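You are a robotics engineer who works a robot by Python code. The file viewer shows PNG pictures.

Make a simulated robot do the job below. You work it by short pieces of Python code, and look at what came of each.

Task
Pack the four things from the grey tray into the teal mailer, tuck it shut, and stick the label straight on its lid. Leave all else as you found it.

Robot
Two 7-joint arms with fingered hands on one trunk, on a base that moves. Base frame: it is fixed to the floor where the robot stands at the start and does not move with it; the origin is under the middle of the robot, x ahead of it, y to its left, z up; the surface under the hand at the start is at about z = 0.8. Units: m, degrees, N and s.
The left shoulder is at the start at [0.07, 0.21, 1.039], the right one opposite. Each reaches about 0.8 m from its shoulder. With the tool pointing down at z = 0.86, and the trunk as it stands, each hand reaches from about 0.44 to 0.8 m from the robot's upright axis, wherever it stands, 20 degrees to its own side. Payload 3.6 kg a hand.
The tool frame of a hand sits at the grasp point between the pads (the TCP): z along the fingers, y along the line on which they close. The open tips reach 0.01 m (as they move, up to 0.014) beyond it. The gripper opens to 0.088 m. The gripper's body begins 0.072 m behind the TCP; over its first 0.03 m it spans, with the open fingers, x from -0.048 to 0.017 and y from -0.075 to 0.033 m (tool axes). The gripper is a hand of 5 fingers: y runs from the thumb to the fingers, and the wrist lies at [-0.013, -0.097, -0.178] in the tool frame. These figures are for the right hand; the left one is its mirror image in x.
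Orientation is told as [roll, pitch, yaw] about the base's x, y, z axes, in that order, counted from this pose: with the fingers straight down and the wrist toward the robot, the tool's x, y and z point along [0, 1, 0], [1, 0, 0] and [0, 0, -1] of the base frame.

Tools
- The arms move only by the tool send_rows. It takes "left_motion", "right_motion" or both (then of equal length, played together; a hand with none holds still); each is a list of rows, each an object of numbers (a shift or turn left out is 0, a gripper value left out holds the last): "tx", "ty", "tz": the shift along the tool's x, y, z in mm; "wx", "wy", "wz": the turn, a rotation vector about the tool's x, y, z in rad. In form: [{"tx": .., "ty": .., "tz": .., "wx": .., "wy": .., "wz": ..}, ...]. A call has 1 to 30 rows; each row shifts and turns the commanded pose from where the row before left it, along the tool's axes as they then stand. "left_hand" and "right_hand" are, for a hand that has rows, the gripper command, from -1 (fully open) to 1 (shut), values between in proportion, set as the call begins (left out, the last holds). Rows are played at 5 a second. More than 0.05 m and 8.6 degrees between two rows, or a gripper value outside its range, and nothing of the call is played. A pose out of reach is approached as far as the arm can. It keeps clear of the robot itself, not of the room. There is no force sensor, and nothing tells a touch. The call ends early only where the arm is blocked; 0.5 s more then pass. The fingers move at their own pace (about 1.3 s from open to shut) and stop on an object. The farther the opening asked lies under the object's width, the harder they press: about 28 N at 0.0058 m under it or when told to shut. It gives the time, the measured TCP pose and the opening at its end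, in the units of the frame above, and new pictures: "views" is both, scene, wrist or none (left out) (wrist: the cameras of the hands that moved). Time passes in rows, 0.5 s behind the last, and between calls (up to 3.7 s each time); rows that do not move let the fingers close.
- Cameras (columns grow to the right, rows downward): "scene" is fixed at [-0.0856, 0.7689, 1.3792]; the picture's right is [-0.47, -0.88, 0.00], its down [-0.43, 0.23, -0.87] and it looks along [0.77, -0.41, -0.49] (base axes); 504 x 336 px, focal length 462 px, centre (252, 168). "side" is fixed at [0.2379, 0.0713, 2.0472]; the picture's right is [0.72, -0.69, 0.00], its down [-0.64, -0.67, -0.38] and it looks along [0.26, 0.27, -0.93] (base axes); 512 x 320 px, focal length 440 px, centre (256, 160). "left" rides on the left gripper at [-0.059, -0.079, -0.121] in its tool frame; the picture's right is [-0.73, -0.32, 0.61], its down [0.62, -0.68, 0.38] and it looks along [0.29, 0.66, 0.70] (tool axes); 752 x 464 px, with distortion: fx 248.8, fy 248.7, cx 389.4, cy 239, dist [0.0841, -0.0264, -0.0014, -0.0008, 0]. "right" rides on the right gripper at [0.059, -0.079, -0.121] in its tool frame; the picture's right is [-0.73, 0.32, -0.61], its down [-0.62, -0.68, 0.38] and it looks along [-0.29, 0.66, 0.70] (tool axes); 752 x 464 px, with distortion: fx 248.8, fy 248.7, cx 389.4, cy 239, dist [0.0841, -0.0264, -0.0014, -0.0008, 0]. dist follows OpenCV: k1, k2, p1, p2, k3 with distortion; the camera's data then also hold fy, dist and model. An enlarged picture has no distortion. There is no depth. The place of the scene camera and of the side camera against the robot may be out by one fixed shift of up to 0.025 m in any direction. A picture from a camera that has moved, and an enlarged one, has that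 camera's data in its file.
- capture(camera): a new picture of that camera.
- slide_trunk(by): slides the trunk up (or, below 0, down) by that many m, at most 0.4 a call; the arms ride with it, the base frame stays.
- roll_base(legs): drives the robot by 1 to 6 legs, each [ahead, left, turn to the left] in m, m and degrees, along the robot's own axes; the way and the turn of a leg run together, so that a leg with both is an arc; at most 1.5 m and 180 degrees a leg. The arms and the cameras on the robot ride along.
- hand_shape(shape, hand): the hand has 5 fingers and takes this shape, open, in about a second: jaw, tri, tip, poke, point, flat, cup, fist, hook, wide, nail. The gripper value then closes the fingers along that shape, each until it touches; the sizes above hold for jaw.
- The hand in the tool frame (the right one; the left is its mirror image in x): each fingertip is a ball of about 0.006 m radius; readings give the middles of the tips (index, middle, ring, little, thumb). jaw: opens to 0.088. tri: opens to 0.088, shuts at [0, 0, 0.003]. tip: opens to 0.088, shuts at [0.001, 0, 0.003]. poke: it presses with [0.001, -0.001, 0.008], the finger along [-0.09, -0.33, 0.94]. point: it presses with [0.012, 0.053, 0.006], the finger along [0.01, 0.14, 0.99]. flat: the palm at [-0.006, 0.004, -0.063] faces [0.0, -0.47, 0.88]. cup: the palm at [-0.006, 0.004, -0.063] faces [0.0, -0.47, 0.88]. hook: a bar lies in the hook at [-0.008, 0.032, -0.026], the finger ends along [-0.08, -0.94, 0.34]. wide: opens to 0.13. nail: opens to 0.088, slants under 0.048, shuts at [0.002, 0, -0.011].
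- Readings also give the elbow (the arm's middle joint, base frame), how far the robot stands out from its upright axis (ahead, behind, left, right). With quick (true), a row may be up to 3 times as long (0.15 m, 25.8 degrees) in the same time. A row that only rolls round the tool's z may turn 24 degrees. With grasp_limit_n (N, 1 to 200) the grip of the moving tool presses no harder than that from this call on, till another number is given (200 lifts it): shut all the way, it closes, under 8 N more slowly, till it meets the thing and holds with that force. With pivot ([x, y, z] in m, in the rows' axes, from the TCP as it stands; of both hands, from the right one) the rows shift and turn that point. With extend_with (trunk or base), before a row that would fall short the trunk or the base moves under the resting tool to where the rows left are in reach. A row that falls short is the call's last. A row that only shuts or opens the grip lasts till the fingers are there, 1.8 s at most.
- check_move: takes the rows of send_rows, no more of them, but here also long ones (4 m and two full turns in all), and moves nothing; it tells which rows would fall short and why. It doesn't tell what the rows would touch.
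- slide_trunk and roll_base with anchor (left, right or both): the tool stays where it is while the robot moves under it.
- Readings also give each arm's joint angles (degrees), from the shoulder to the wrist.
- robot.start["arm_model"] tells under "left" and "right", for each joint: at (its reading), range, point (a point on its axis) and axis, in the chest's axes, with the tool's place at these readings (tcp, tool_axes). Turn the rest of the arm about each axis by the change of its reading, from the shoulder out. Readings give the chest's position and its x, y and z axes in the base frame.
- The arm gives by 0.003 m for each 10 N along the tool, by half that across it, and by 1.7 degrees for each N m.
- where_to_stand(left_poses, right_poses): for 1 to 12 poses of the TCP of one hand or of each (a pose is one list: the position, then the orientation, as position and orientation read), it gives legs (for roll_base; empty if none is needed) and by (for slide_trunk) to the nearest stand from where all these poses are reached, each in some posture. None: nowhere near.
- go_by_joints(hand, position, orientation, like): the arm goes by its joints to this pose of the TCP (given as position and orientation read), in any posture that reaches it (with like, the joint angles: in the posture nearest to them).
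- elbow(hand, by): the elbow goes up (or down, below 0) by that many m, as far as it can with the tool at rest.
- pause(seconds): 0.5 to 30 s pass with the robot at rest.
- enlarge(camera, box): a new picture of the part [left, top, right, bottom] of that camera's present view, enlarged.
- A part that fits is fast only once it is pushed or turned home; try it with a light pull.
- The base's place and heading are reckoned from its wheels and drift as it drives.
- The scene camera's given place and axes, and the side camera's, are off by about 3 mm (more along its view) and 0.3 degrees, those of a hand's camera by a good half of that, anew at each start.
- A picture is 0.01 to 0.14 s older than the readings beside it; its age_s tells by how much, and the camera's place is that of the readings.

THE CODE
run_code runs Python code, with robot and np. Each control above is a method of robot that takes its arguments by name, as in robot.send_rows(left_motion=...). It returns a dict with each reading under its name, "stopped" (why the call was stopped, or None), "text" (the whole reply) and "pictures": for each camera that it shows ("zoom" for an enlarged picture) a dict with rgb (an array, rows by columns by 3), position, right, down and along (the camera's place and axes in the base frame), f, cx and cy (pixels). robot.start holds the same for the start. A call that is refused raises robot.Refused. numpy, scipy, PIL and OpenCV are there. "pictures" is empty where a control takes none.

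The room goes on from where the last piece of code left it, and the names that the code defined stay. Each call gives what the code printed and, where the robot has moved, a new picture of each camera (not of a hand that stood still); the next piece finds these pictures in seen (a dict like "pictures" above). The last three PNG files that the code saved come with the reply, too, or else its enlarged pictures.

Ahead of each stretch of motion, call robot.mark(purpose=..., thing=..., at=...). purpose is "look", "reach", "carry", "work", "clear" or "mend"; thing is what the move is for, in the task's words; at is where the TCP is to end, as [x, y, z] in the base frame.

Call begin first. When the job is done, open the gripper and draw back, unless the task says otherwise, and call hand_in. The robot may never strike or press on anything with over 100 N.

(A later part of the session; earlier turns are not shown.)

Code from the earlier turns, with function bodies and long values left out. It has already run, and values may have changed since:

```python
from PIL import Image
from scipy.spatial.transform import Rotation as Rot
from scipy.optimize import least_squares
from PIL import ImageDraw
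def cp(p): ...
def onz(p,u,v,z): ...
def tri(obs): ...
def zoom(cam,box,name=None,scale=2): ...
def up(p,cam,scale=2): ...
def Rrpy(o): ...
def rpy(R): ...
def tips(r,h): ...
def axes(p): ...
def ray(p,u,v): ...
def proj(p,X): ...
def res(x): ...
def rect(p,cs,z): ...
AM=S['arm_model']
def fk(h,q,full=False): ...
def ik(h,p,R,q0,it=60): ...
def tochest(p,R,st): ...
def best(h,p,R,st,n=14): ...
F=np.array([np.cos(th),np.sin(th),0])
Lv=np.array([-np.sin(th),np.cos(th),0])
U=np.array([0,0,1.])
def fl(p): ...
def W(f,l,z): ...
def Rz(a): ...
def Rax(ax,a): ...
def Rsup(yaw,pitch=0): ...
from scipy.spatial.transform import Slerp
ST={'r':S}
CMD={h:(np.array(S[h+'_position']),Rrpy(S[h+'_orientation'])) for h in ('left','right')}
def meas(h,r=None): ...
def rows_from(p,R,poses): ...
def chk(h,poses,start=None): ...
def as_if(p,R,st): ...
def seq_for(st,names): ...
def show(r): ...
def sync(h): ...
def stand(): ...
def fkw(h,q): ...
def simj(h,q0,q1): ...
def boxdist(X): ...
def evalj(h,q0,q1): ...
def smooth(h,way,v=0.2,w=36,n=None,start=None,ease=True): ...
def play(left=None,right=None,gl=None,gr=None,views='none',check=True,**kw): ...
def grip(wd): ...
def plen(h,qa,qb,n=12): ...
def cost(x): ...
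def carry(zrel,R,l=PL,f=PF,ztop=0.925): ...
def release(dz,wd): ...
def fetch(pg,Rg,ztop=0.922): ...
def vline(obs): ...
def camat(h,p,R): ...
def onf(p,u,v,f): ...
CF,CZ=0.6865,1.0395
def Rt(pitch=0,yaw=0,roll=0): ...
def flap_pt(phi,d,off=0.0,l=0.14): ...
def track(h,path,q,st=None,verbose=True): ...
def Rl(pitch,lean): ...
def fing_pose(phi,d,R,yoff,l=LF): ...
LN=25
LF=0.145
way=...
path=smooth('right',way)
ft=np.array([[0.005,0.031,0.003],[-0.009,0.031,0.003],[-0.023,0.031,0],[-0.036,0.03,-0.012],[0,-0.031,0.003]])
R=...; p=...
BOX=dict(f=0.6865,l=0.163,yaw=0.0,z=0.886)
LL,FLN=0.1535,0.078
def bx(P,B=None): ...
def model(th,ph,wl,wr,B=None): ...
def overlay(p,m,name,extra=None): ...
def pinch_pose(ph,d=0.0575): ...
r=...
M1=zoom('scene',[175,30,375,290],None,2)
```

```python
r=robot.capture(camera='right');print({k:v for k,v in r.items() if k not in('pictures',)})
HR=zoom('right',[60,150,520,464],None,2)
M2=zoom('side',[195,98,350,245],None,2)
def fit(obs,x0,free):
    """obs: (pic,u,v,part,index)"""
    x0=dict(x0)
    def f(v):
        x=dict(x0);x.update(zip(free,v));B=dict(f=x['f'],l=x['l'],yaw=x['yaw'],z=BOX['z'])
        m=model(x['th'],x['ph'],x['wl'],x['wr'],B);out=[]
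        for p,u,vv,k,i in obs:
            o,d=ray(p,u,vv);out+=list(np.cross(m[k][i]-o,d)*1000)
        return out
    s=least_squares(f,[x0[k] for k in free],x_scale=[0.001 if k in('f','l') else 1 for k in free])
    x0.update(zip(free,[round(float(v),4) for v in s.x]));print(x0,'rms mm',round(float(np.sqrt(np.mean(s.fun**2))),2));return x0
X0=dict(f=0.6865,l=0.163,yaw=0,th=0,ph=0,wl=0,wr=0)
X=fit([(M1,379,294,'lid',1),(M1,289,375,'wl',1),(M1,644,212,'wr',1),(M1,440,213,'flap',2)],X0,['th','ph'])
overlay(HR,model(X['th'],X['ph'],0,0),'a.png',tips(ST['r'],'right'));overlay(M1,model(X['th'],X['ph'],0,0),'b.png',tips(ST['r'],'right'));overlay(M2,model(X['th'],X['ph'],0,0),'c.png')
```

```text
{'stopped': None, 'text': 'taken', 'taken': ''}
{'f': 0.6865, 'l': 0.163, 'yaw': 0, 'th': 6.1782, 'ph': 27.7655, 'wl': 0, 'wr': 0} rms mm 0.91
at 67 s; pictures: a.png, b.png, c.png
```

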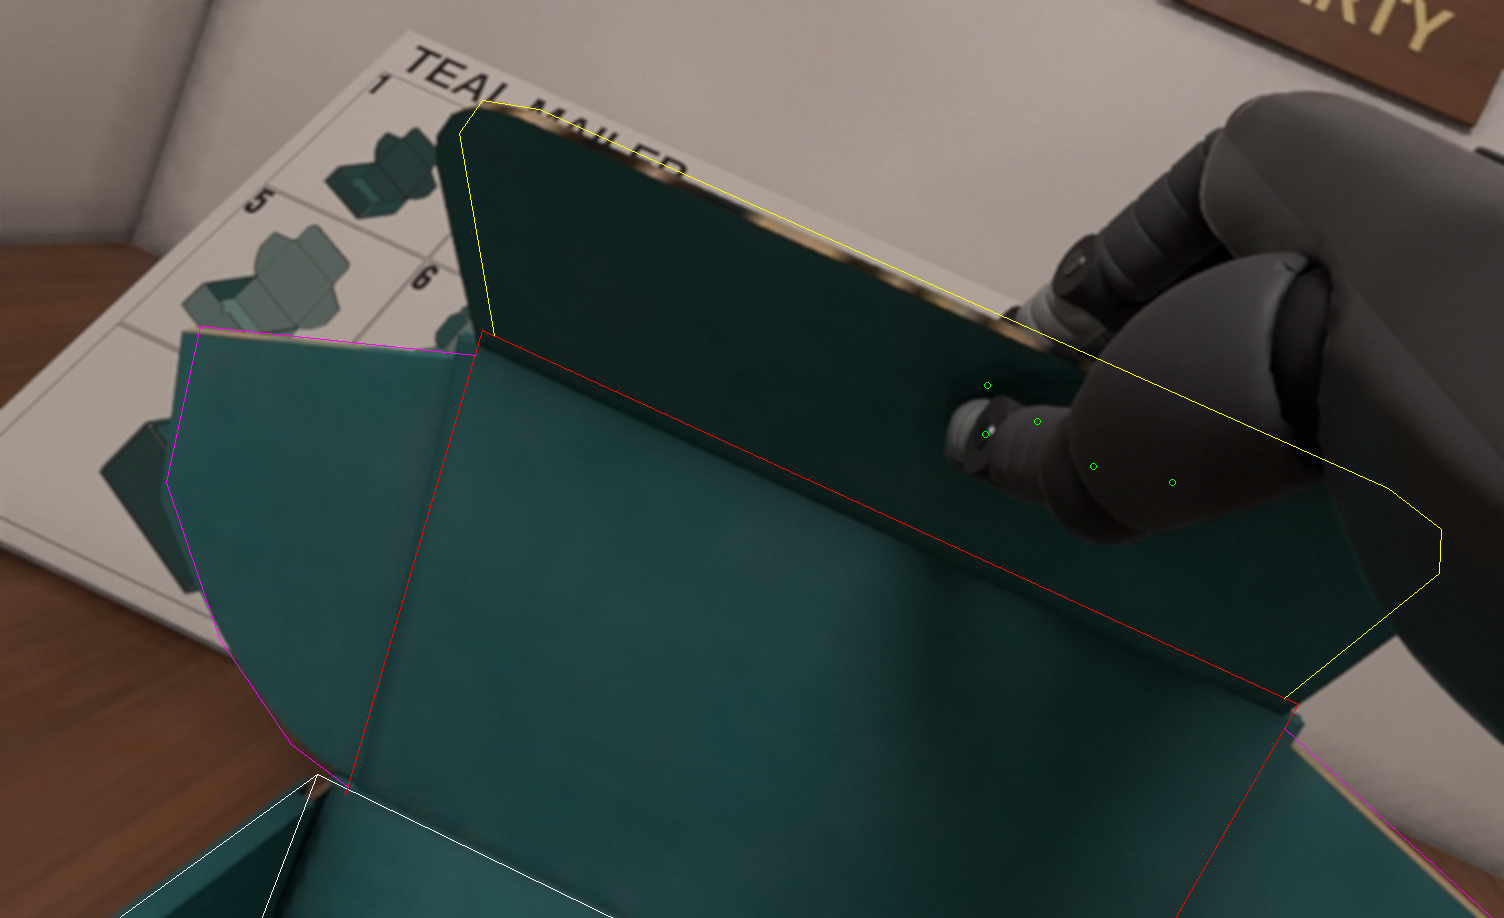

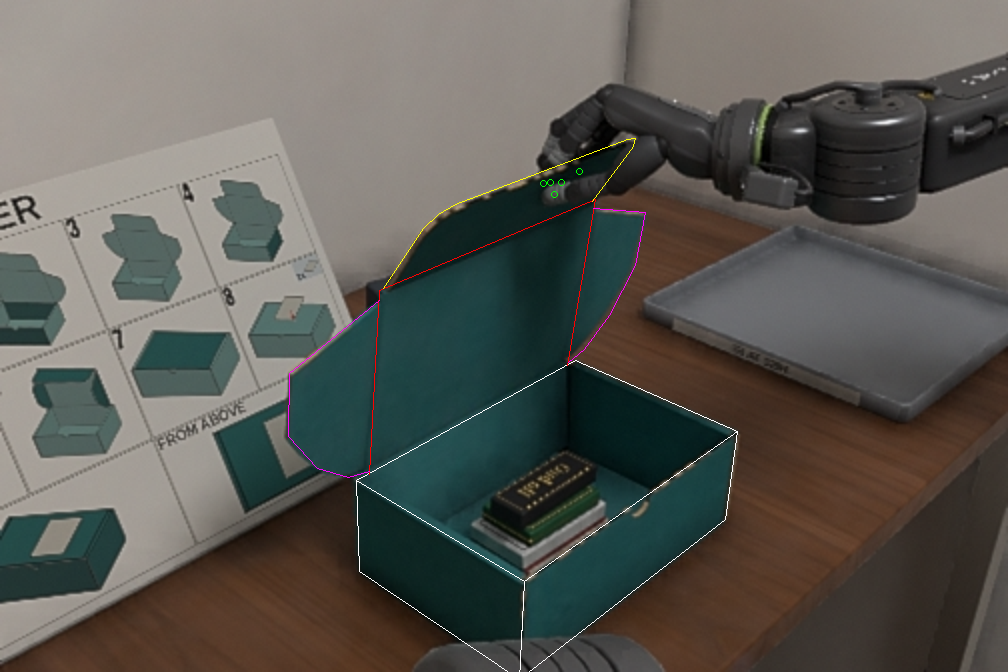

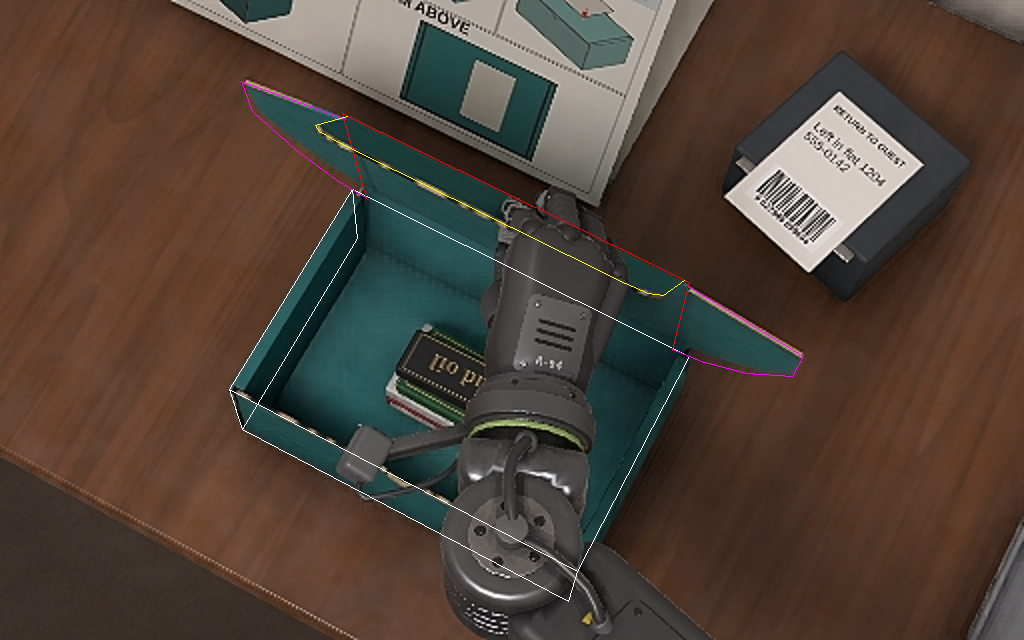

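```python
print(robot.check_move(right_motion=[dict(tx=0)])['text'])
ft=np.array(ST['r']['right_fingertips']);print(ft)
print('mine',CMD['right'][0]+ft@CMD['right'][1].T);print('meas',tips(ST['r'],'right'))
c=camat('right',*meas('right'));print(c['position'],HR['position'])
print(ST['r']['text'])
```

```text
every row is in reach
right fingertips at the last pose, as now bent (base frame): [[0.57, 0.337, 1.079], [0.576, 0.326, 1.075], [0.583, 0.312, 1.071], [0.584, 0.297, 1.074], [0.563, 0.331, 1.071]]
[[ 0.0051  0.0031  0.004 ]
 [-0.0083  0.003   0.003 ]
 [-0.0239  0.0015  0.0012]
 [-0.0361  0.0027 -0.01  ]
 [ 0.002  -0.0074  0.0021]]
mine [[0.5691 0.3369 1.0795]
 [0.5759 0.3259 1.0761]
 [0.5827 0.3124 1.0715]
 [0.5849 0.2966 1.0759]
 [0.5627 0.3312 1.0725]]
meas [[0.565  0.3354 1.0869]
 [0.572  0.3244 1.0835]
 [0.5789 0.311  1.0789]
 [0.5812 0.2951 1.0833]
 [0.5588 0.3296 1.0798]]
[0.419  0.2842 1.1245] [0.4198 0.2852 1.1247]
t: 67.1
left_position: [0.2271, 0.622, 0.9218]
left_orientation: [-0.1, 0.1, 17.7]
left_width: 0.0876
left_shape: jaw
left_fingertips: [[-0.0051, 0.0485, 0.0025], [0.009, 0.0498, 0.0032], [0.0234, 0.0499, 0.0002], [0.036, 0.0486, -0.0157], [-0.0005, -0.0503, 0.0012]]
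left_joint angles: [40.9, 116.0, -42.4, 128.0, 90.3, -45.1, 26.9]
left_elbow: [-0.1555, 0.5843, 1.1426]
right_position: [0.5639, 0.3284, 1.0858]
right_orientation: [24.9, -44.7, 17.9]
right_width: 0.0
right_shape: jaw
right_fingertips: [[0.0051, 0.0031, 0.004], [-0.0083, 0.003, 0.003], [-0.0239, 0.0015, 0.0012], [-0.0361, 0.0027, -0.01], [0.002, -0.0074, 0.0021]]
right_joint angles: [111.5, 27.8, -100.3, 104.8, 21.6, -54.4, 109.3]
right_elbow: [0.4047, -0.0993, 1.1405]
right joints allow a turn about the tool's z of: [140.0, -360.0]
trunk travel left (down, up): [-0.575, 0.365]
robot x, y, heading: [-0.0134, 0.1119, 17.8]
stands out: [0.639, 0.267, 0.566, 0.39]
chest position: [-0.0162, 0.1112, 1.0417]
chest axes: [[0.9534, 0.3016, 0.0011], [-0.3016, 0.9534, -0.0004], [-0.0011, 0.0001, 1.0]]
at 67 s; pictures: scene, side
```

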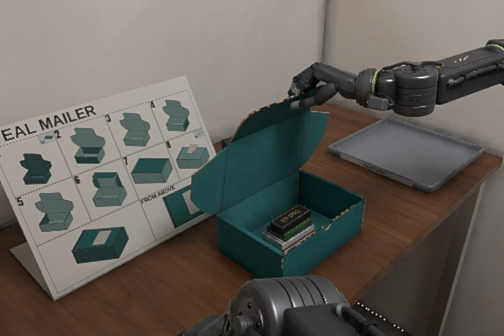

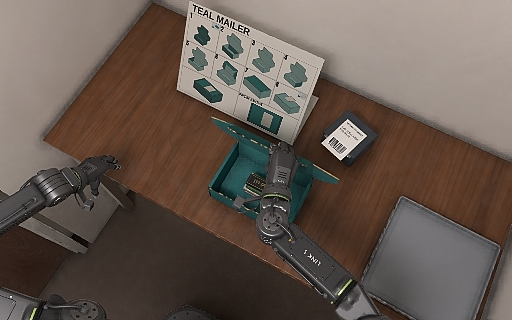

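```python
r=robot.pause(seconds=0.5);show(r);print(fl(meas('right')[0]-CMD['right'][0])*1000,r['right_fingertips'],r['chest axes'])
M1=zoom('scene',[200,60,360,170],None,3);overlay(M1,model(X['th'],X['ph'],0,0),'b.png',tips(ST['r'],'right'))
```

```text
t 67.6 stopped None base [-0.0134, 0.1119, 17.8] chest z 1.0416
left [0.2271, 0.6221, 0.9219] [0.4027 0.5257 0.9219] [-0.1, 0.1, 17.7] w 0.0876 q [40.9, 116.0, -42.4, 128.0, 90.4, -45.1, 26.9] elb [0.0263 0.6041 1.1426]
right [0.5638, 0.3284, 1.0857] [0.6362 0.1448 1.0857] [24.9, -44.7, 17.9] w 0.0 q [111.5, 27.9, -100.3, 104.8, 21.6, -54.4, 109.4] elb [ 0.3565 -0.2158  1.1405]
[-4.3429 -0.2588  7.2986] [[0.0051, 0.0031, 0.004], [-0.0083, 0.003, 0.003], [-0.0239, 0.0015, 0.0012], [-0.0361, 0.0027, -0.01], [0.002, -0.0074, 0.0021]] [[0.9534, 0.3017, 0.0011], [-0.3017, 0.9534, -0.0004], [-0.0012, 0.0001, 1.0]]
at 68 s; pictures: scene, side, b.png
```

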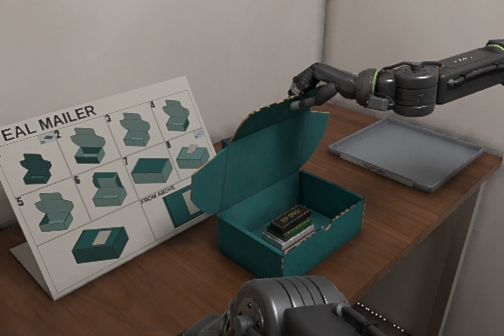

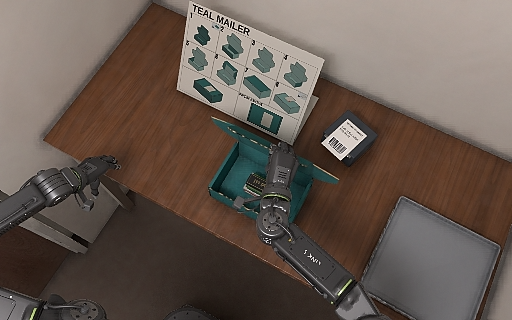

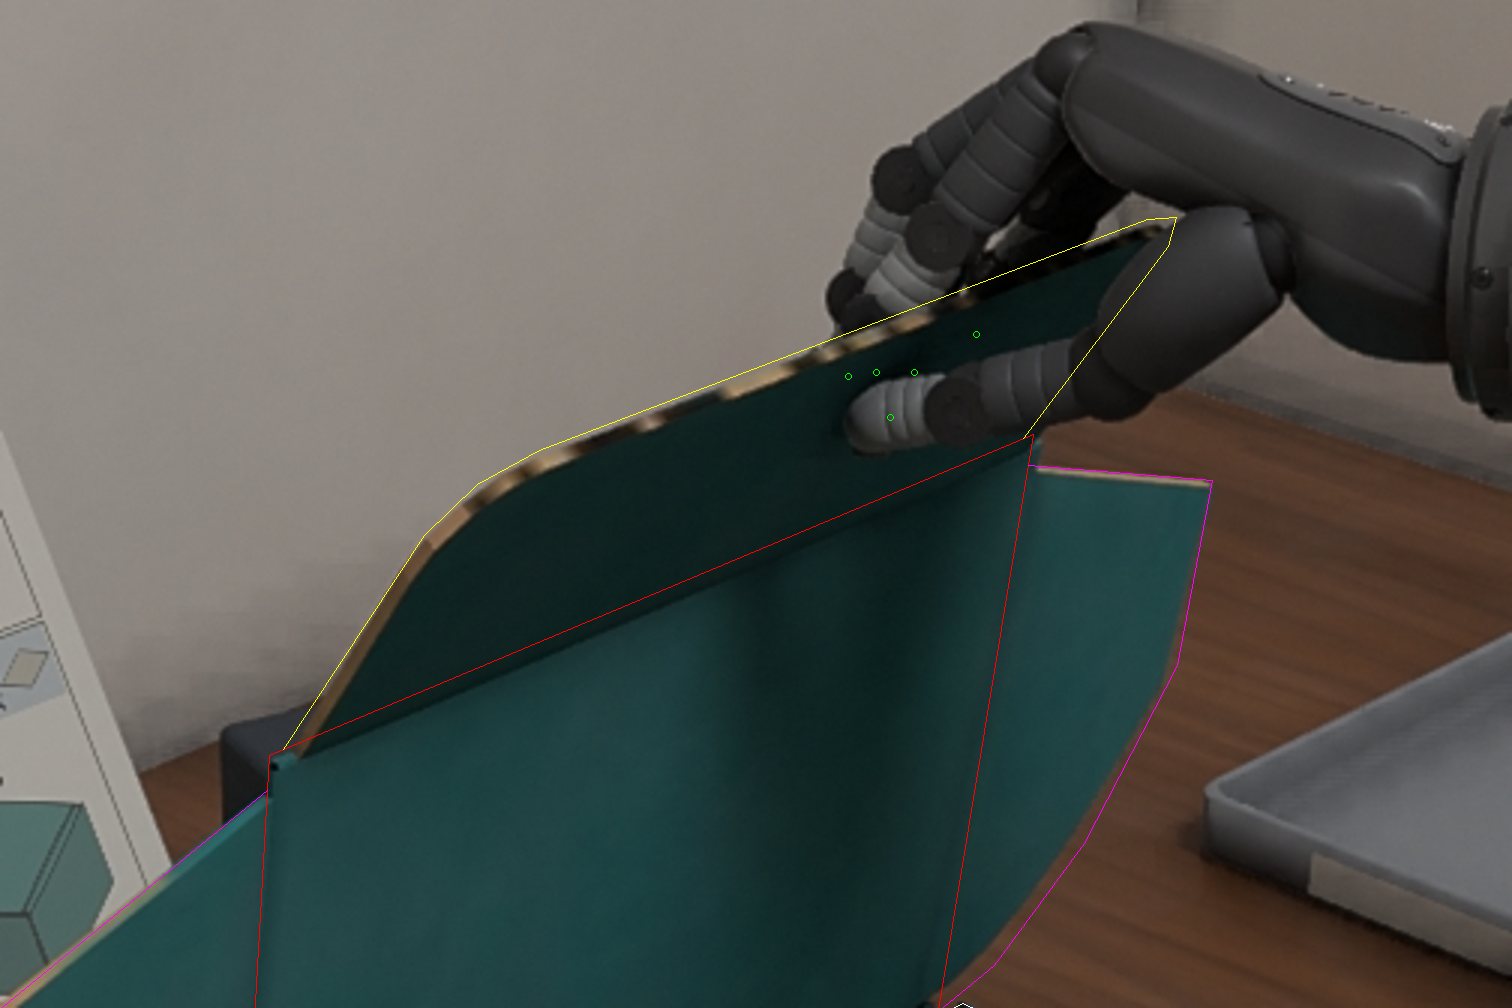

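```python
r=play(right=smooth('right',[pinch_pose(a,0.056) for a in (60,70,80,90)],v=0.05,w=30))
print(r['right_fingertips'],r['chest axes'])
M1=zoom('scene',[175,30,375,290],None,2);overlay(M1,model(3,80,0,0),'a.png',tips(r,'right'))
```

```text
t 69.5 stopped None base [-0.0134, 0.1119, 17.8] chest z 1.0392
left [0.2285, 0.6216, 0.9216] [0.4039 0.5248 0.9216] [-0.1, 0.0, 17.5] w 0.0876 q [41.1, 116.1, -42.0, 127.9, 90.9, -45.6, 26.6] elb [0.0235 0.605  1.1415]
right [0.5528, 0.3246, 1.0436] [0.6246 0.1444 1.0436] [23.6, -72.4, 19.0] w 0.0 q [96.7, 28.0, -105.3, 109.3, -27.9, -67.2, 122.7] elb [ 0.3722 -0.2198  1.0615]
right err [-3.3415 -0.5955  3.2598] 0.64
[[0.0049, 0.0014, 0.0035], [-0.0106, 0.0025, 0.0031], [-0.0255, 0.004, 0.0024], [-0.0367, 0.0021, -0.0095], [-0.0008, -0.0101, 0.0031]] [[0.9534, 0.3016, 0.0], [-0.3016, 0.9534, -0.0004], [-0.0001, 0.0003, 1.0]]
at 69 s; pictures: scene, right, side, a.png
```

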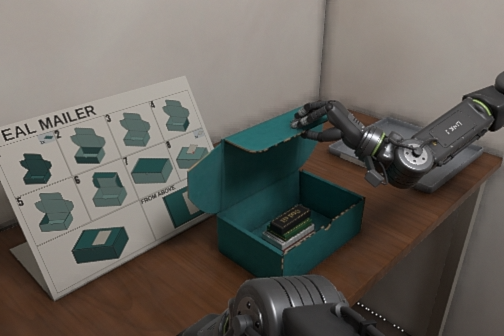

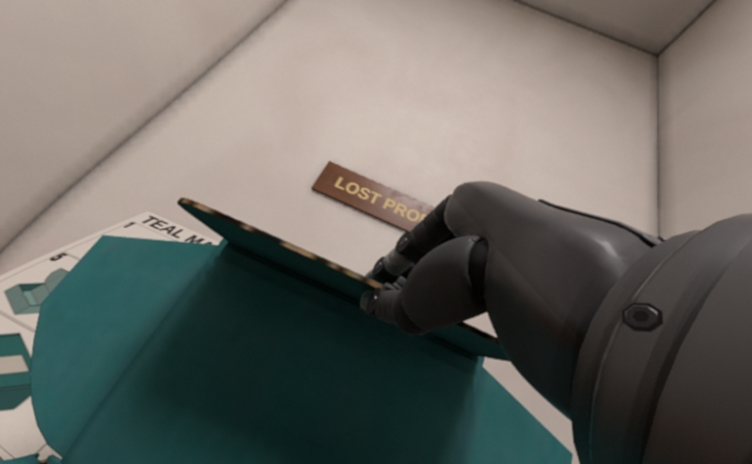

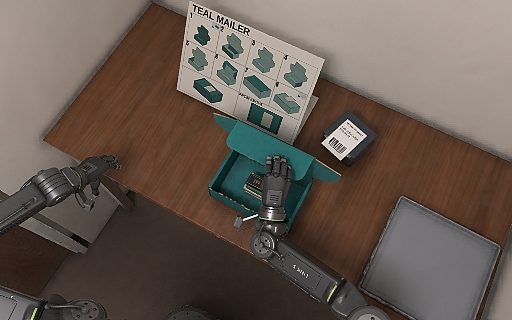

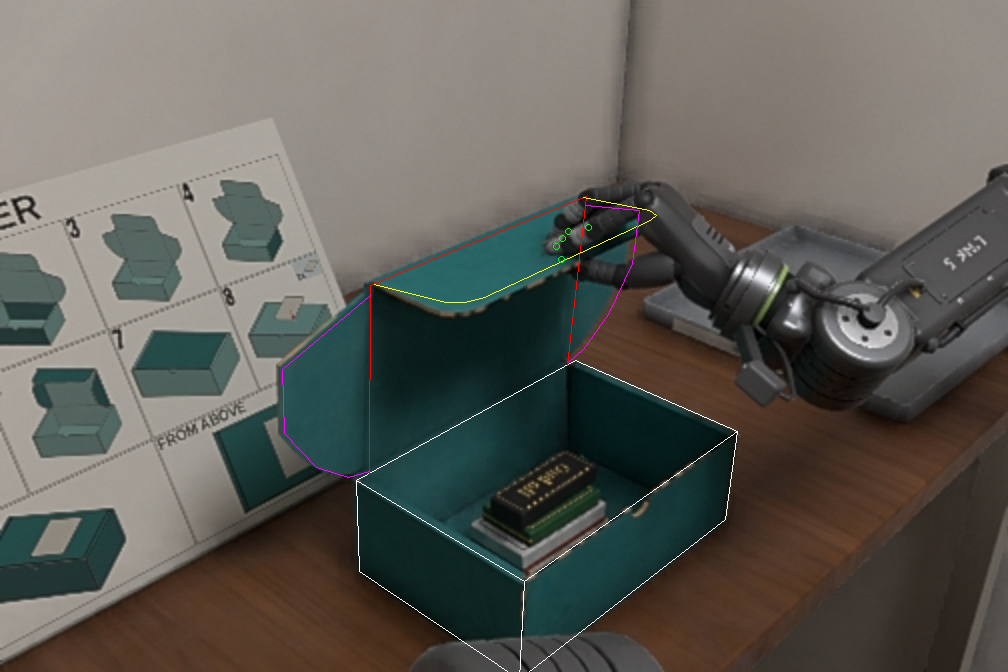

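```python
Xa=fit([(M1,369,283,'lid',1),(M1,279,366,'wl',1),(M1,452,316,'flap',2)],X0,['th','ph'])
r=play(right=[CMD['right']],gr=grip(0.08),check=False)
print(np.array([fl(x) for x in tips(r,'right')]))
M1=zoom('scene',[175,30,375,290],None,2);overlay(M1,model(0,60,0,0),'a.png',tips(r,'right'))
HR=zoom('right',[60,100,520,464],None,2);overlay(HR,model(0,60,0,0),'b.png',tips(r,'right'))
```

```text
{'f': 0.6865, 'l': 0.163, 'yaw': 0, 'th': 0.4964, 'ph': 91.8634, 'wl': 0, 'wr': 0} rms mm 1.76
t 71.8 stopped None base [-0.0134, 0.1119, 17.8] chest z 1.0399
left [0.2299, 0.6229, 0.9202] [0.4057 0.5256 0.9202] [-0.1, 0.1, 17.7] w 0.0876 q [41.1, 116.1, -42.0, 127.9, 90.9, -45.6, 26.6] elb [0.0235 0.605  1.1415]
right [0.5548, 0.3279, 1.0385] [0.6275 0.147  1.0385] [24.3, -71.6, 18.1] w 0.0812 q [96.4, 27.8, -105.2, 109.0, -27.6, -67.1, 122.9] elb [ 0.375  -0.2155  1.0627]
right err [-0.4461  1.9554 -1.8402] 0.46
[[0.6434 0.1534 1.0813]
 [0.6482 0.1405 1.0796]
 [0.652  0.1263 1.0805]
 [0.6439 0.1065 1.0856]
 [0.6136 0.1477 0.9933]]
at 72 s; pictures: scene, right, side, a.png, b.png
```

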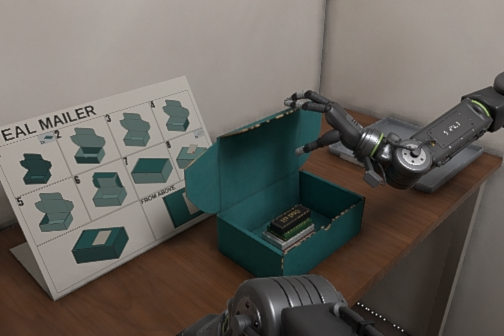

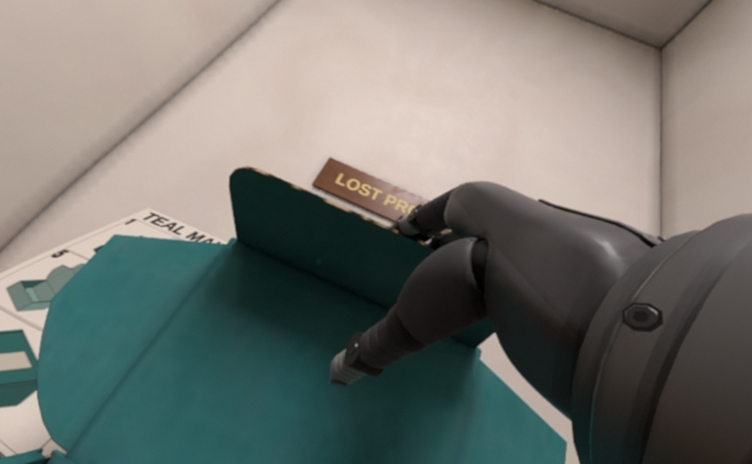

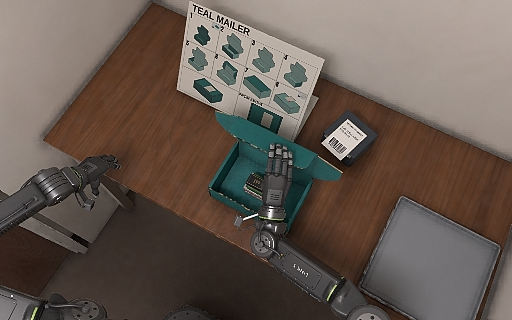

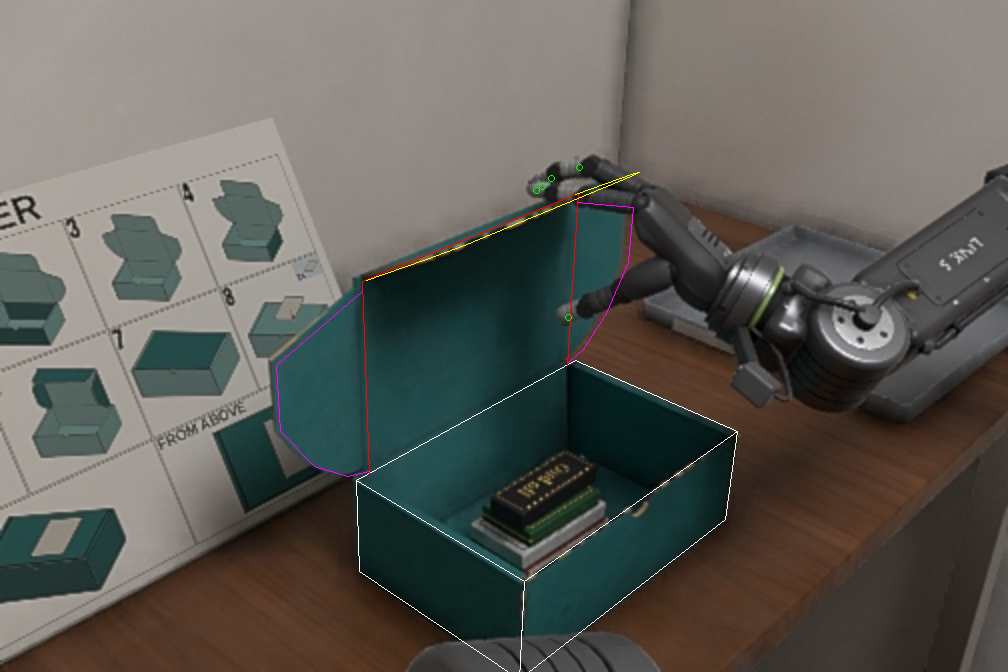

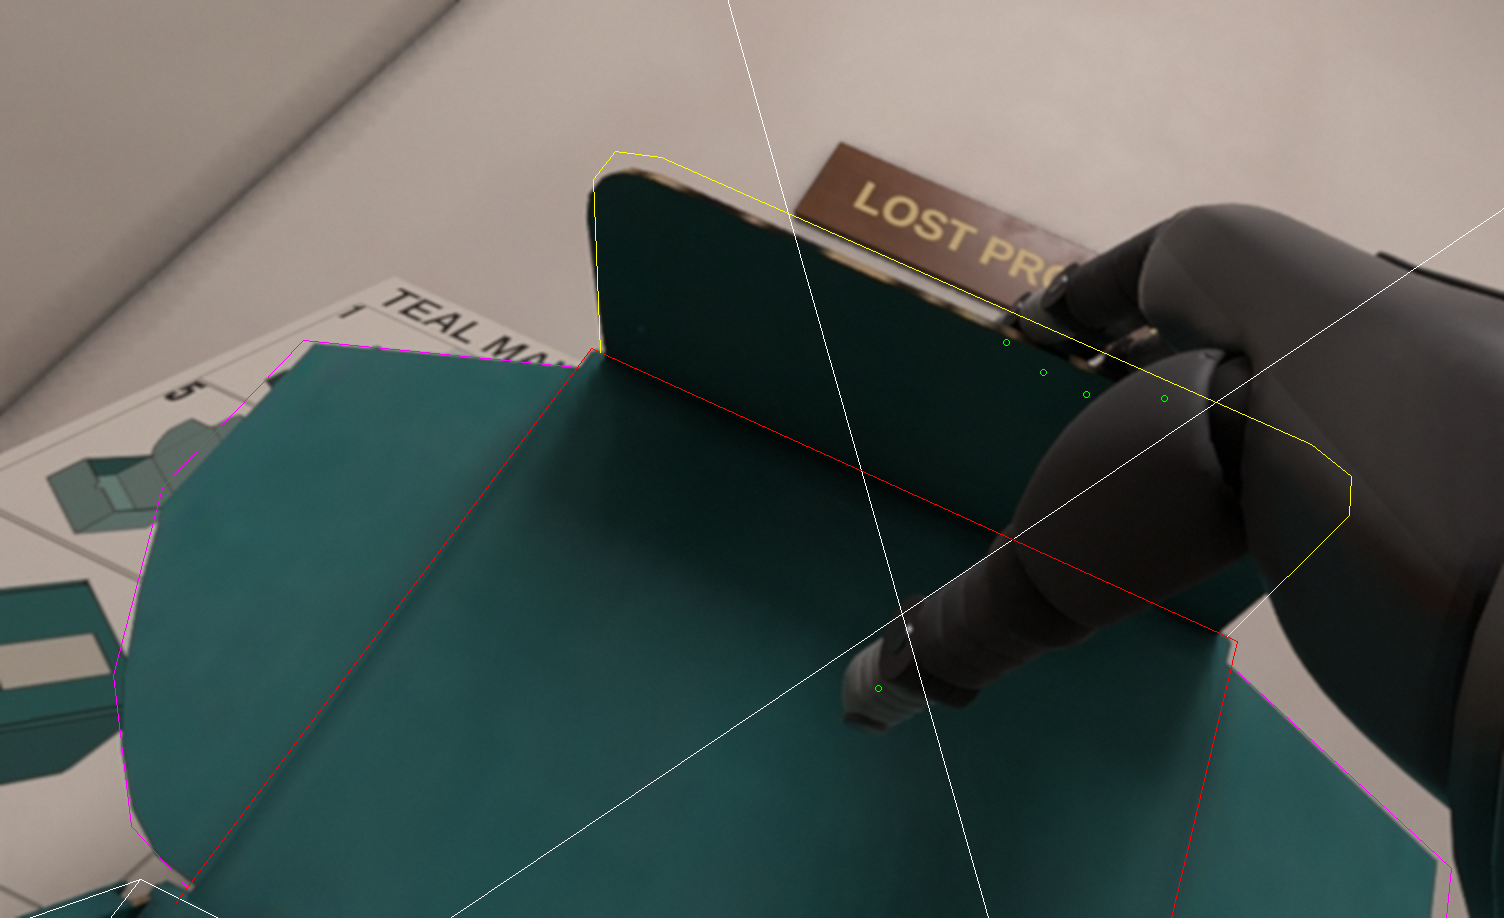

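```python
Xa=fit([(M1,354,277,'lid',1),(M1,270,360,'wl',1),(HR,315,344,'wl',1),(HR,1437,860,'wr',1),(HR,650,173,'flap',3)],X0,['th','ph'])
FT=np.array(ST['r']['right_fingertips'])
def press_pose(ph,d,R,cf=CF,l=LF):
    a=np.radians(ph);e=-np.sin(a)*F+np.cos(a)*U;n=np.cos(a)*F+np.sin(a)*U
    X=FT[:3]@R.T
    off=0.0078-(X@n).min();dd=d-X[1]@e
    return W(cf,l,CZ)+off*n+dd*e,R
way=[press_pose(ph,d,Rl(pt,ln),cf) for ph,d,pt,ln,cf in ((75,0.059,-72,25,0.692),(90,0.057,-70,25,0.689),(105,0.055,-67,25,0.687),(122,0.053,-63,25,0.686),(138,0.051,-60,25,0.686))]
for p,R in way: print(fl(p),'thumb',fl(p+R@FT[4]),'wrist',fl(p+R@np.array([-0.013,-0.097,-0.178])))
robot.mark(purpose='work',thing='front flap of the mailer',at=[float(x) for x in way[-1][0]])
r=play(right=smooth('right',way,v=0.06,w=30))
print(np.array([fl(x) for x in tips(r,'right')]))
M1=zoom('scene',[175,30,375,290],None,2);overlay(M1,model(0,138,0,0),'a.png',tips(r,'right'))
HR=zoom('right',[60,100,520,464],None,2);overlay(HR,{k:v for k,v in model(0,138,0,0).items() if k not in('rim','base')},'b.png',tips(r,'right'))
```

```text
{'f': 0.6865, 'l': 0.163, 'yaw': 0, 'th': -2.457, 'ph': 66.2685, 'wl': 0, 'wr': 0} rms mm 0.99
[0.6165 0.145  1.0211] thumb [0.603  0.1459 0.9758] wrist [0.4384 0.058  0.977 ]
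[0.6101 0.145  1.0069] thumb [0.595  0.1459 0.962 ] wrist [0.4305 0.058  0.969 ]
[0.6077 0.145  0.994 ] thumb [0.5903 0.1459 0.95  ] wrist [0.4264 0.058  0.9656]
[0.6093 0.145  0.9821] thumb [0.5888 0.1459 0.9394] wrist [0.4264 0.058  0.9664]
[0.6154 0.145  0.9727] thumb [0.5927 0.1459 0.9312] wrist [0.4319 0.058  0.9666]
t 74.1 stopped None base [-0.0134, 0.1119, 17.8] chest z 1.0434
left [0.2294, 0.6227, 0.9203] [0.4051 0.5256 0.9203] [-0.1, 0.1, 17.7] w 0.0876 q [40.9, 116.0, -42.6, 128.1, 90.2, -45.0, 27.0] elb [0.0278 0.6036 1.1447]
right [0.5415, 0.3224, 0.9729] [0.6131 0.1457 0.9729] [24.4, -60.4, 17.9] w 0.0808 q [88.8, 28.8, -102.9, 111.8, -21.9, -67.0, 119.5] elb [ 0.3684 -0.2188  1.0306]
right err [-2.2408  0.7165  0.2116] 0.5
[[0.6371 0.1522 1.0118]
 [0.6415 0.1392 1.0092]
 [0.6452 0.1255 1.0098]
 [0.6374 0.1071 1.0122]
 [0.5908 0.1464 0.9312]]
at 74 s; pictures: scene, right, side, a.png, b.png
```

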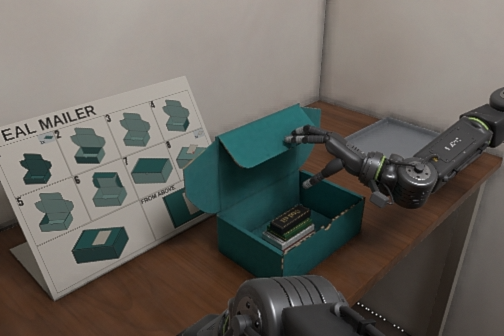

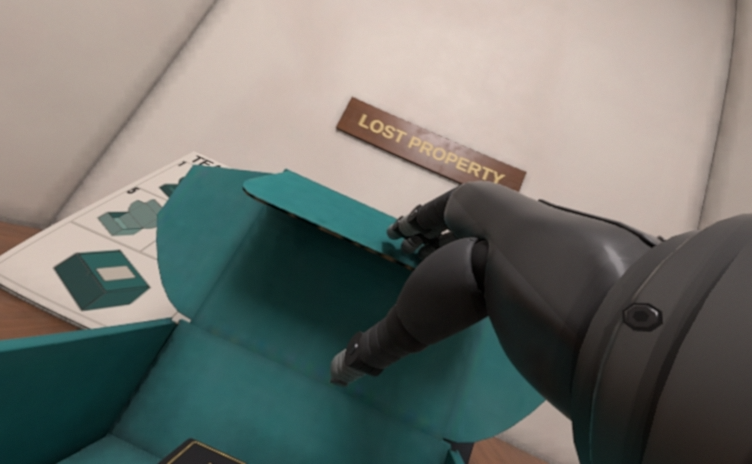

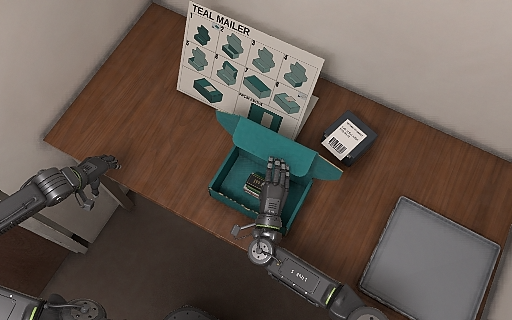

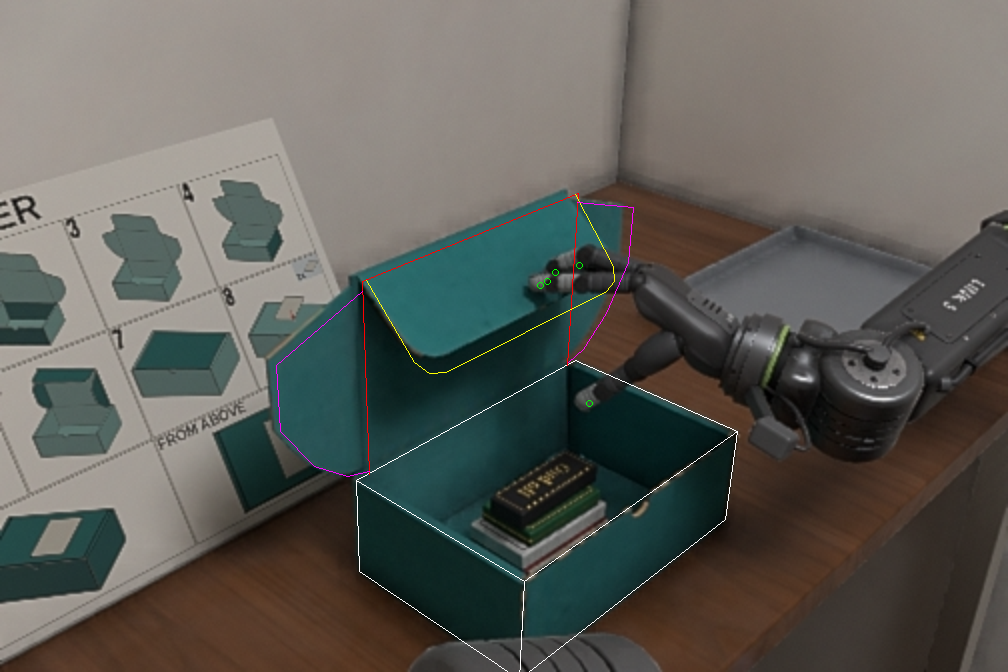

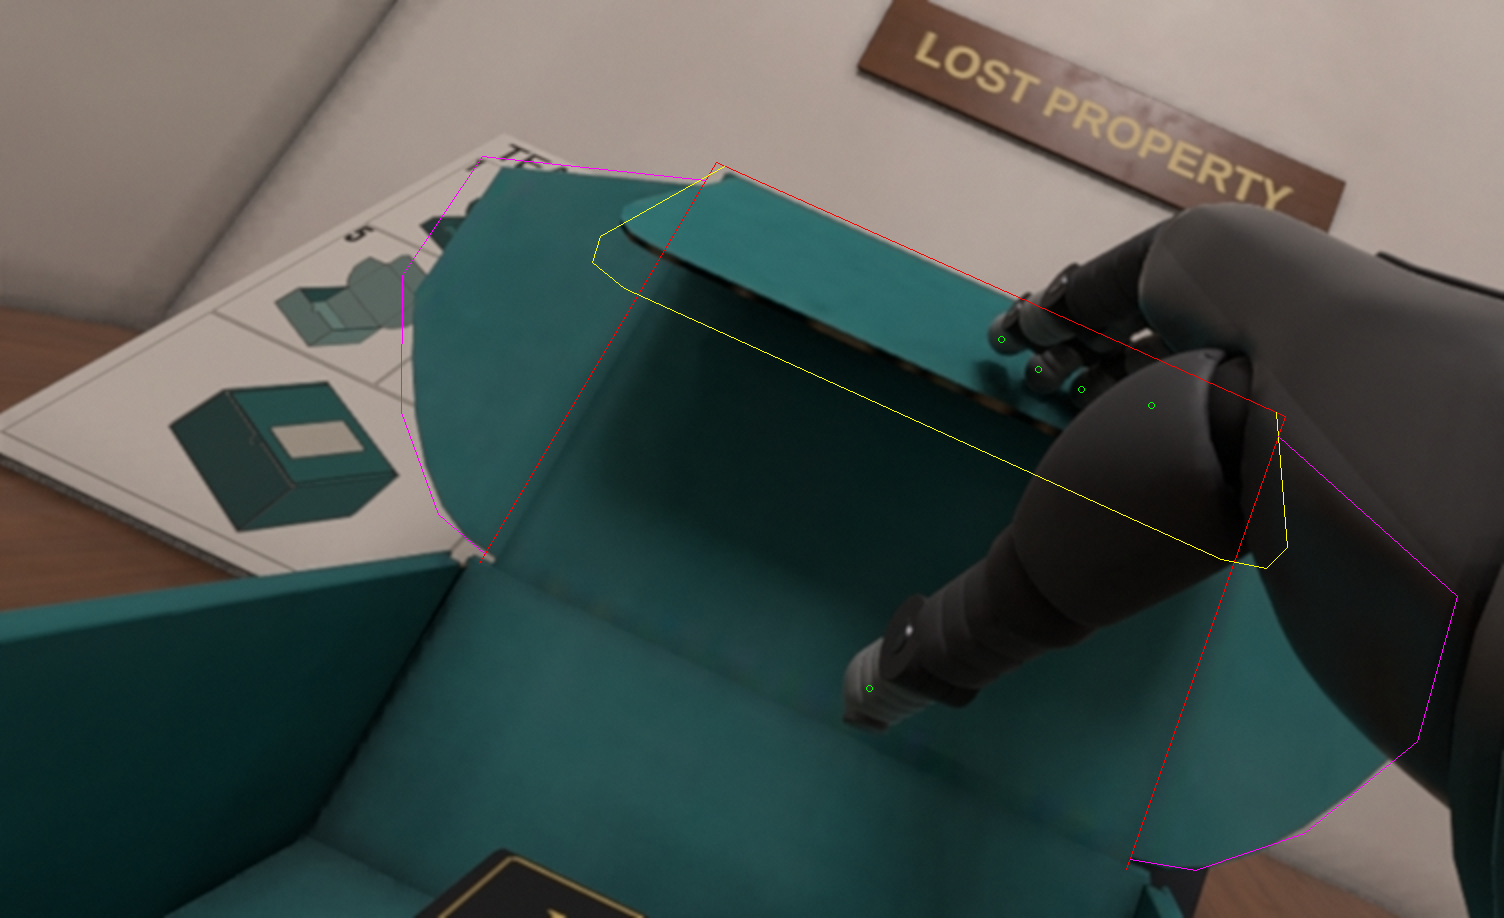

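```python
Xa=fit([(M1,350,275,'lid',1),(M1,267,358,'wl',1),(HR,503,168,'wl',1),(M1,430,357,'flap',3),(HR,640,245,'flap',3),(M1,567,189,'lid',2)],X0,['th','ph'])
SG={'left':1,'right':-1}
def Rw(h,rot,lean,th=0):
    """handshake pose at a wing: rot about the upright (0: fingers point inward), lean: wrist raised"""
    sg=SG[h];o=sg*Lv;a=np.radians(rot)
    y=np.cos(a)*F+np.sin(a)*o;z=np.sin(a)*F-np.cos(a)*o
    b=np.radians(lean);z=np.cos(b)*z-np.sin(b)*U
    return Rax(Lv,-th)@np.array([np.cross(y,z),y,z]).T
def wing_pt(h,psi,s,w,th=0,off=0.0,B=None):
    sg=SG[h];t=np.radians(th);sv=np.array([-np.sin(t),0,np.cos(t)]);n=np.array([-np.cos(t),0,-np.sin(t)]);l=np.array([0,sg,0.]);a=np.radians(psi)
    e=np.cos(a)*l+np.sin(a)*n;no=np.sin(a)*l-np.cos(a)*n
    return bx(0.1105*l+s*sv+w*e+off*no,B)[0]
SW,WW=0.105,0.054
def wpinch(h,psi,rot,lean=20,th=0,w=None):
    R=Rw(h,rot,lean);return wing_pt(h,psi,SW,w or WW,th)-R@np.array([0,-0.002,0.003]),R
def wpush(h,psi,rot,lean,th,yo=0.045,s=0.110,w=0.052):
    R=Rw(h,rot,lean);return wing_pt(h,psi,s,w,th,0.0077)-R@np.array([-SG[h]*0.005,yo,0.003]),R
def plan(h):
    sg=SG[h]
    if h=='right':
        way=[(W(0.56,0.135,0.985),Rl(-58,28)),(W(0.575,0.0,0.995),Slerp([0,1],Rot.from_matrix([Rl(-58,28),Rw(h,12,20)]))(0.55).as_matrix())]
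    else:
        way=[(W(0.53,0.46,0.97),Slerp([0,1],Rot.from_matrix([CMD[h][1],Rw(h,12,20)]))(0.55).as_matrix())]
    way+=[(W(0.66,0.163+sg*0.228,1.008),Rw(h,14,20)),(W(0.689,0.163+sg*0.21,1.006),Rw(h,12,20))]
    n=len(way)
    way+=[wpinch(h,ps,12+ps*53/95) for ps in (0,25,50,75,95)]+[wpush(h,100,45,30,0),wpush(h,100,40,35,25),wpush(h,100,40,35,47)]
    return way,n
for h in ('right','left'):
    way,n=plan(h);print(h)
    for (p,R),o in zip(way,track(h,way,ST['r'][h+'_joint angles'])): print('  ',fl(p),*o)
    print(chk(h,way)[:330])
```

```text
{'f': 0.6865, 'l': 0.163, 'yaw': 0, 'th': -5.2686, 'ph': 132.4656, 'wl': 0, 'wr': 0} rms mm 2.35
right
   [0.56  0.135 0.985] [ 83.  35. -95. 125. -20. -69. 112.] 0.0001 12
   [ 0.575 -0.     0.995] [ 84.  64. -85. 125.  13. -34. 124.] 0.0 19
   [ 0.66  -0.065  1.008] [ 128.   49. -143.   94.   63.   10.  126.] 0.0 4
   [ 0.689 -0.047  1.006] [ 123.   42. -141.   85.   55.   14.  137.] 0.0 6
   [ 0.6879 -0.0047  0.992 ] [ 114.   43. -128.   87.   55.    5.  131.] 0.0 19
   [0.6642 0.0001 0.992 ] [ 88.  52. -87. 104.  33. -31. 137.] 0.0001 35
   [0.6449 0.0143 0.992 ] [ 79.  47. -77. 114.  19. -58. 148.] 0.0002 23
   [0.6332 0.0352 0.992 ] [ 94.  38. -94. 116.  17. -80. 168.] 0.0001 1
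   [0.631  0.0542 0.992 ] [ 100.   32. -100.  109.   24.  -81.  172.] 0.045 0
   [0.5985 0.0822 0.9932] [ 106.   34. -102.  118.   33.  -76.  165.] 0.0001 5
   [0.5545 0.0788 0.9611] [ 107.   37. -106.  127.   33.  -76.  164.] 0.0001 5
   [0.5323 0.0788 0.9202] [ 103.   36. -110.  131.   26.  -79.  170.] 0.0001 2
right hand would fall short: row 10, 11, 12 (row 10: the arm would meet the robot's body; short by 0.045 m and 21.0 degrees; another posture of the arm reaches the last pose; with extend_with the robot looks for a place from which the rows are in reach)
right fingertips at the last pose, as now bent (base frame): [[0.529, 0.223,
left
   [0.53 0.46 0.97] [ 41.  83. -26. 104. 102. -55.  34.] 0.0 26
   [0.66  0.391 1.008] [ 52.  53. -27.  83.  97. -49.  45.] 0.0001 32
   [0.689 0.373 1.006] [ 58.  47. -31.  74.  97. -50.  40.] 0.0001 31
   [0.6879 0.3307 0.992 ] [ 57.  46. -35.  80.  93. -45.  47.] 0.0001 36
   [0.6642 0.3259 0.992 ] [ 54.  55. -41.  99.  61. -37.  89.] 0.0 44
   [0.6449 0.3117 0.992 ] [ 49.  53. -38. 113.  30. -52. 118.] 0.0 29
   [0.6332 0.2908 0.992 ] [ 54.  47. -46. 120.  13. -73. 135.] 0.0001 8
   [0.631  0.2718 0.992 ] [  99.   47. -101.  118.   19.  -81.  172.] 0.0091 0
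   [0.5985 0.2438 0.9932] [101.  54. -97. 124.  31. -67. 153.] 0.0001 14
   [0.5545 0.2472 0.9611] [ 99.  59. -98. 132.  32. -66. 148.] 0.0 12
   [0.5323 0.2472 0.9202] [ 91.  61. -98. 137.  22. -68. 152.] 0.0001 7
left hand would fall short: row 8 (row 8: joint 6 at its end (1 is at the shoulder); short by 0.008 m and 5.0 degrees; another posture of the arm reaches the last pose; with extend_with the robot looks for a place from which the rows are in reach)
left fingertips at the last pose, as now bent (base frame): [[0.462, 0.433, 0.923]
at 74 s; pictures: scene, side
```

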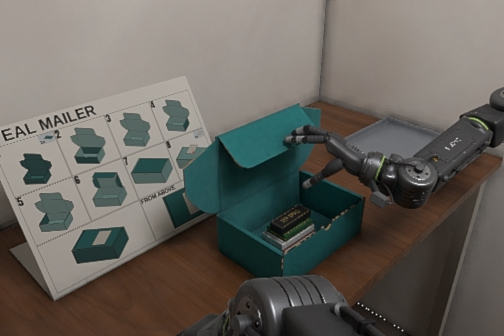

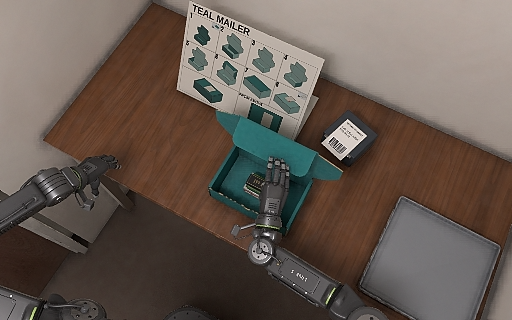

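```python
def margin(h,p,R,st,q):
    """best joint margin over the elbow's swivel, in the same wrist family"""
    rg=np.array(AM[h]['range']);pc,Rc=tochest(p,R,st);bestm=(-99,None)
    for q00 in q:
        qq,e=ik(h,pc,Rc,q00,40)
        if e<1e-3:
            m=float(np.min(np.minimum(qq-rg[:,0],rg[:,1]-qq)))
            if m>bestm[0]: bestm=(round(m),np.round(qq).astype(int).tolist())
    return bestm
Q=[[60,45,-50,110,10,-65,135],[78,42,-75,110,15,-65,150],[95,38,-97,110,20,-65,160],[108,34,-112,110,30,-60,165]]
s0=stand()
for df,dl,dz in ((0,0,0),(0,0,-0.08),(0,0,0.08),(-0.06,0,0),(-0.06,0.03,0),(-0.1,0.03,0)):
    o=np.array([s0[0],s0[1],0])+df*F+dl*Lv;s=(o[0],o[1],s0[2],s0[3]+dz)
    print(df,dl,dz)
    for lean in (20,35,50):
        print('   lean',lean,[[margin(h,*wpinch(h,ps,rot,lean),s,Q)[0] for h in ('right','left')] for ps,rot in ((80,48),(95,57),(95,65))],'push',[[margin(h,*wpush(h,100,rot,max(lean,35),47),s,Q)[0] for h in ('right','left')] for rot in (25,40)])
```

```text
0 0 0
   lean 20 [[6, 20], [-99, 5], [1, -99]] push [[12, 11], [0, 7]]
   lean 35 [[11, 20], [3, 10], [-99, 1]] push [[12, 11], [0, 7]]
   lean 50 [[11, 19], [2, 8], [2, 1]] push [[16, 13], [4, 12]]
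0 0 -0.08
   lean 20 [[8, 20], [-99, 6], [-99, 0]] push [[13, 12], [5, 8]]
   lean 35 [[13, 22], [3, 10], [2, 1]] push [[13, 12], [5, 8]]
   lean 50 [[10, 16], [1, 6], [0, 1]] push [[19, 16], [5, 12]]
0 0 0.08
   lean 20 [[10, 23], [0, 9], [2, 0]] push [[16, 15], [0, 12]]
   lean 35 [[8, 20], [0, 6], [-99, 0]] push [[16, 15], [0, 12]]
   lean 50 [[13, 21], [3, 10], [3, 3]] push [[17, 15], [3, 14]]
-0.06 0 0
   lean 20 [[15, 27], [5, 12], [0, 5]] push [[25, 24], [8, 21]]
   lean 35 [[16, 25], [10, 16], [4, 9]] push [[25, 24], [8, 21]]
   lean 50 [[19, 26], [9, 16], [2, 8]] push [[28, 27], [13, 21]]
-0.06 0.03 0
   lean 20 [[18, 23], [5, 9], [0, 2]] push [[24, 24], [11, 17]]
   lean 35 [[18, 22], [11, 14], [4, 7]] push [[24, 24], [11, 17]]
   lean 50 [[20, 24], [11, 14], [3, 6]] push [[26, 27], [15, 18]]
-0.1 0.03 0
   lean 20 [[24, 28], [11, 15], [5, 6]] push [[33, 34], [17, 21]]
   lean 35 [[24, 28], [16, 18], [10, 13]] push [[33, 34], [17, 21]]
   lean 50 [[25, 28], [16, 18], [8, 11]] push [[30, 34], [20, 24]]
at 74 s; pictures: none, as the robot has not moved
```

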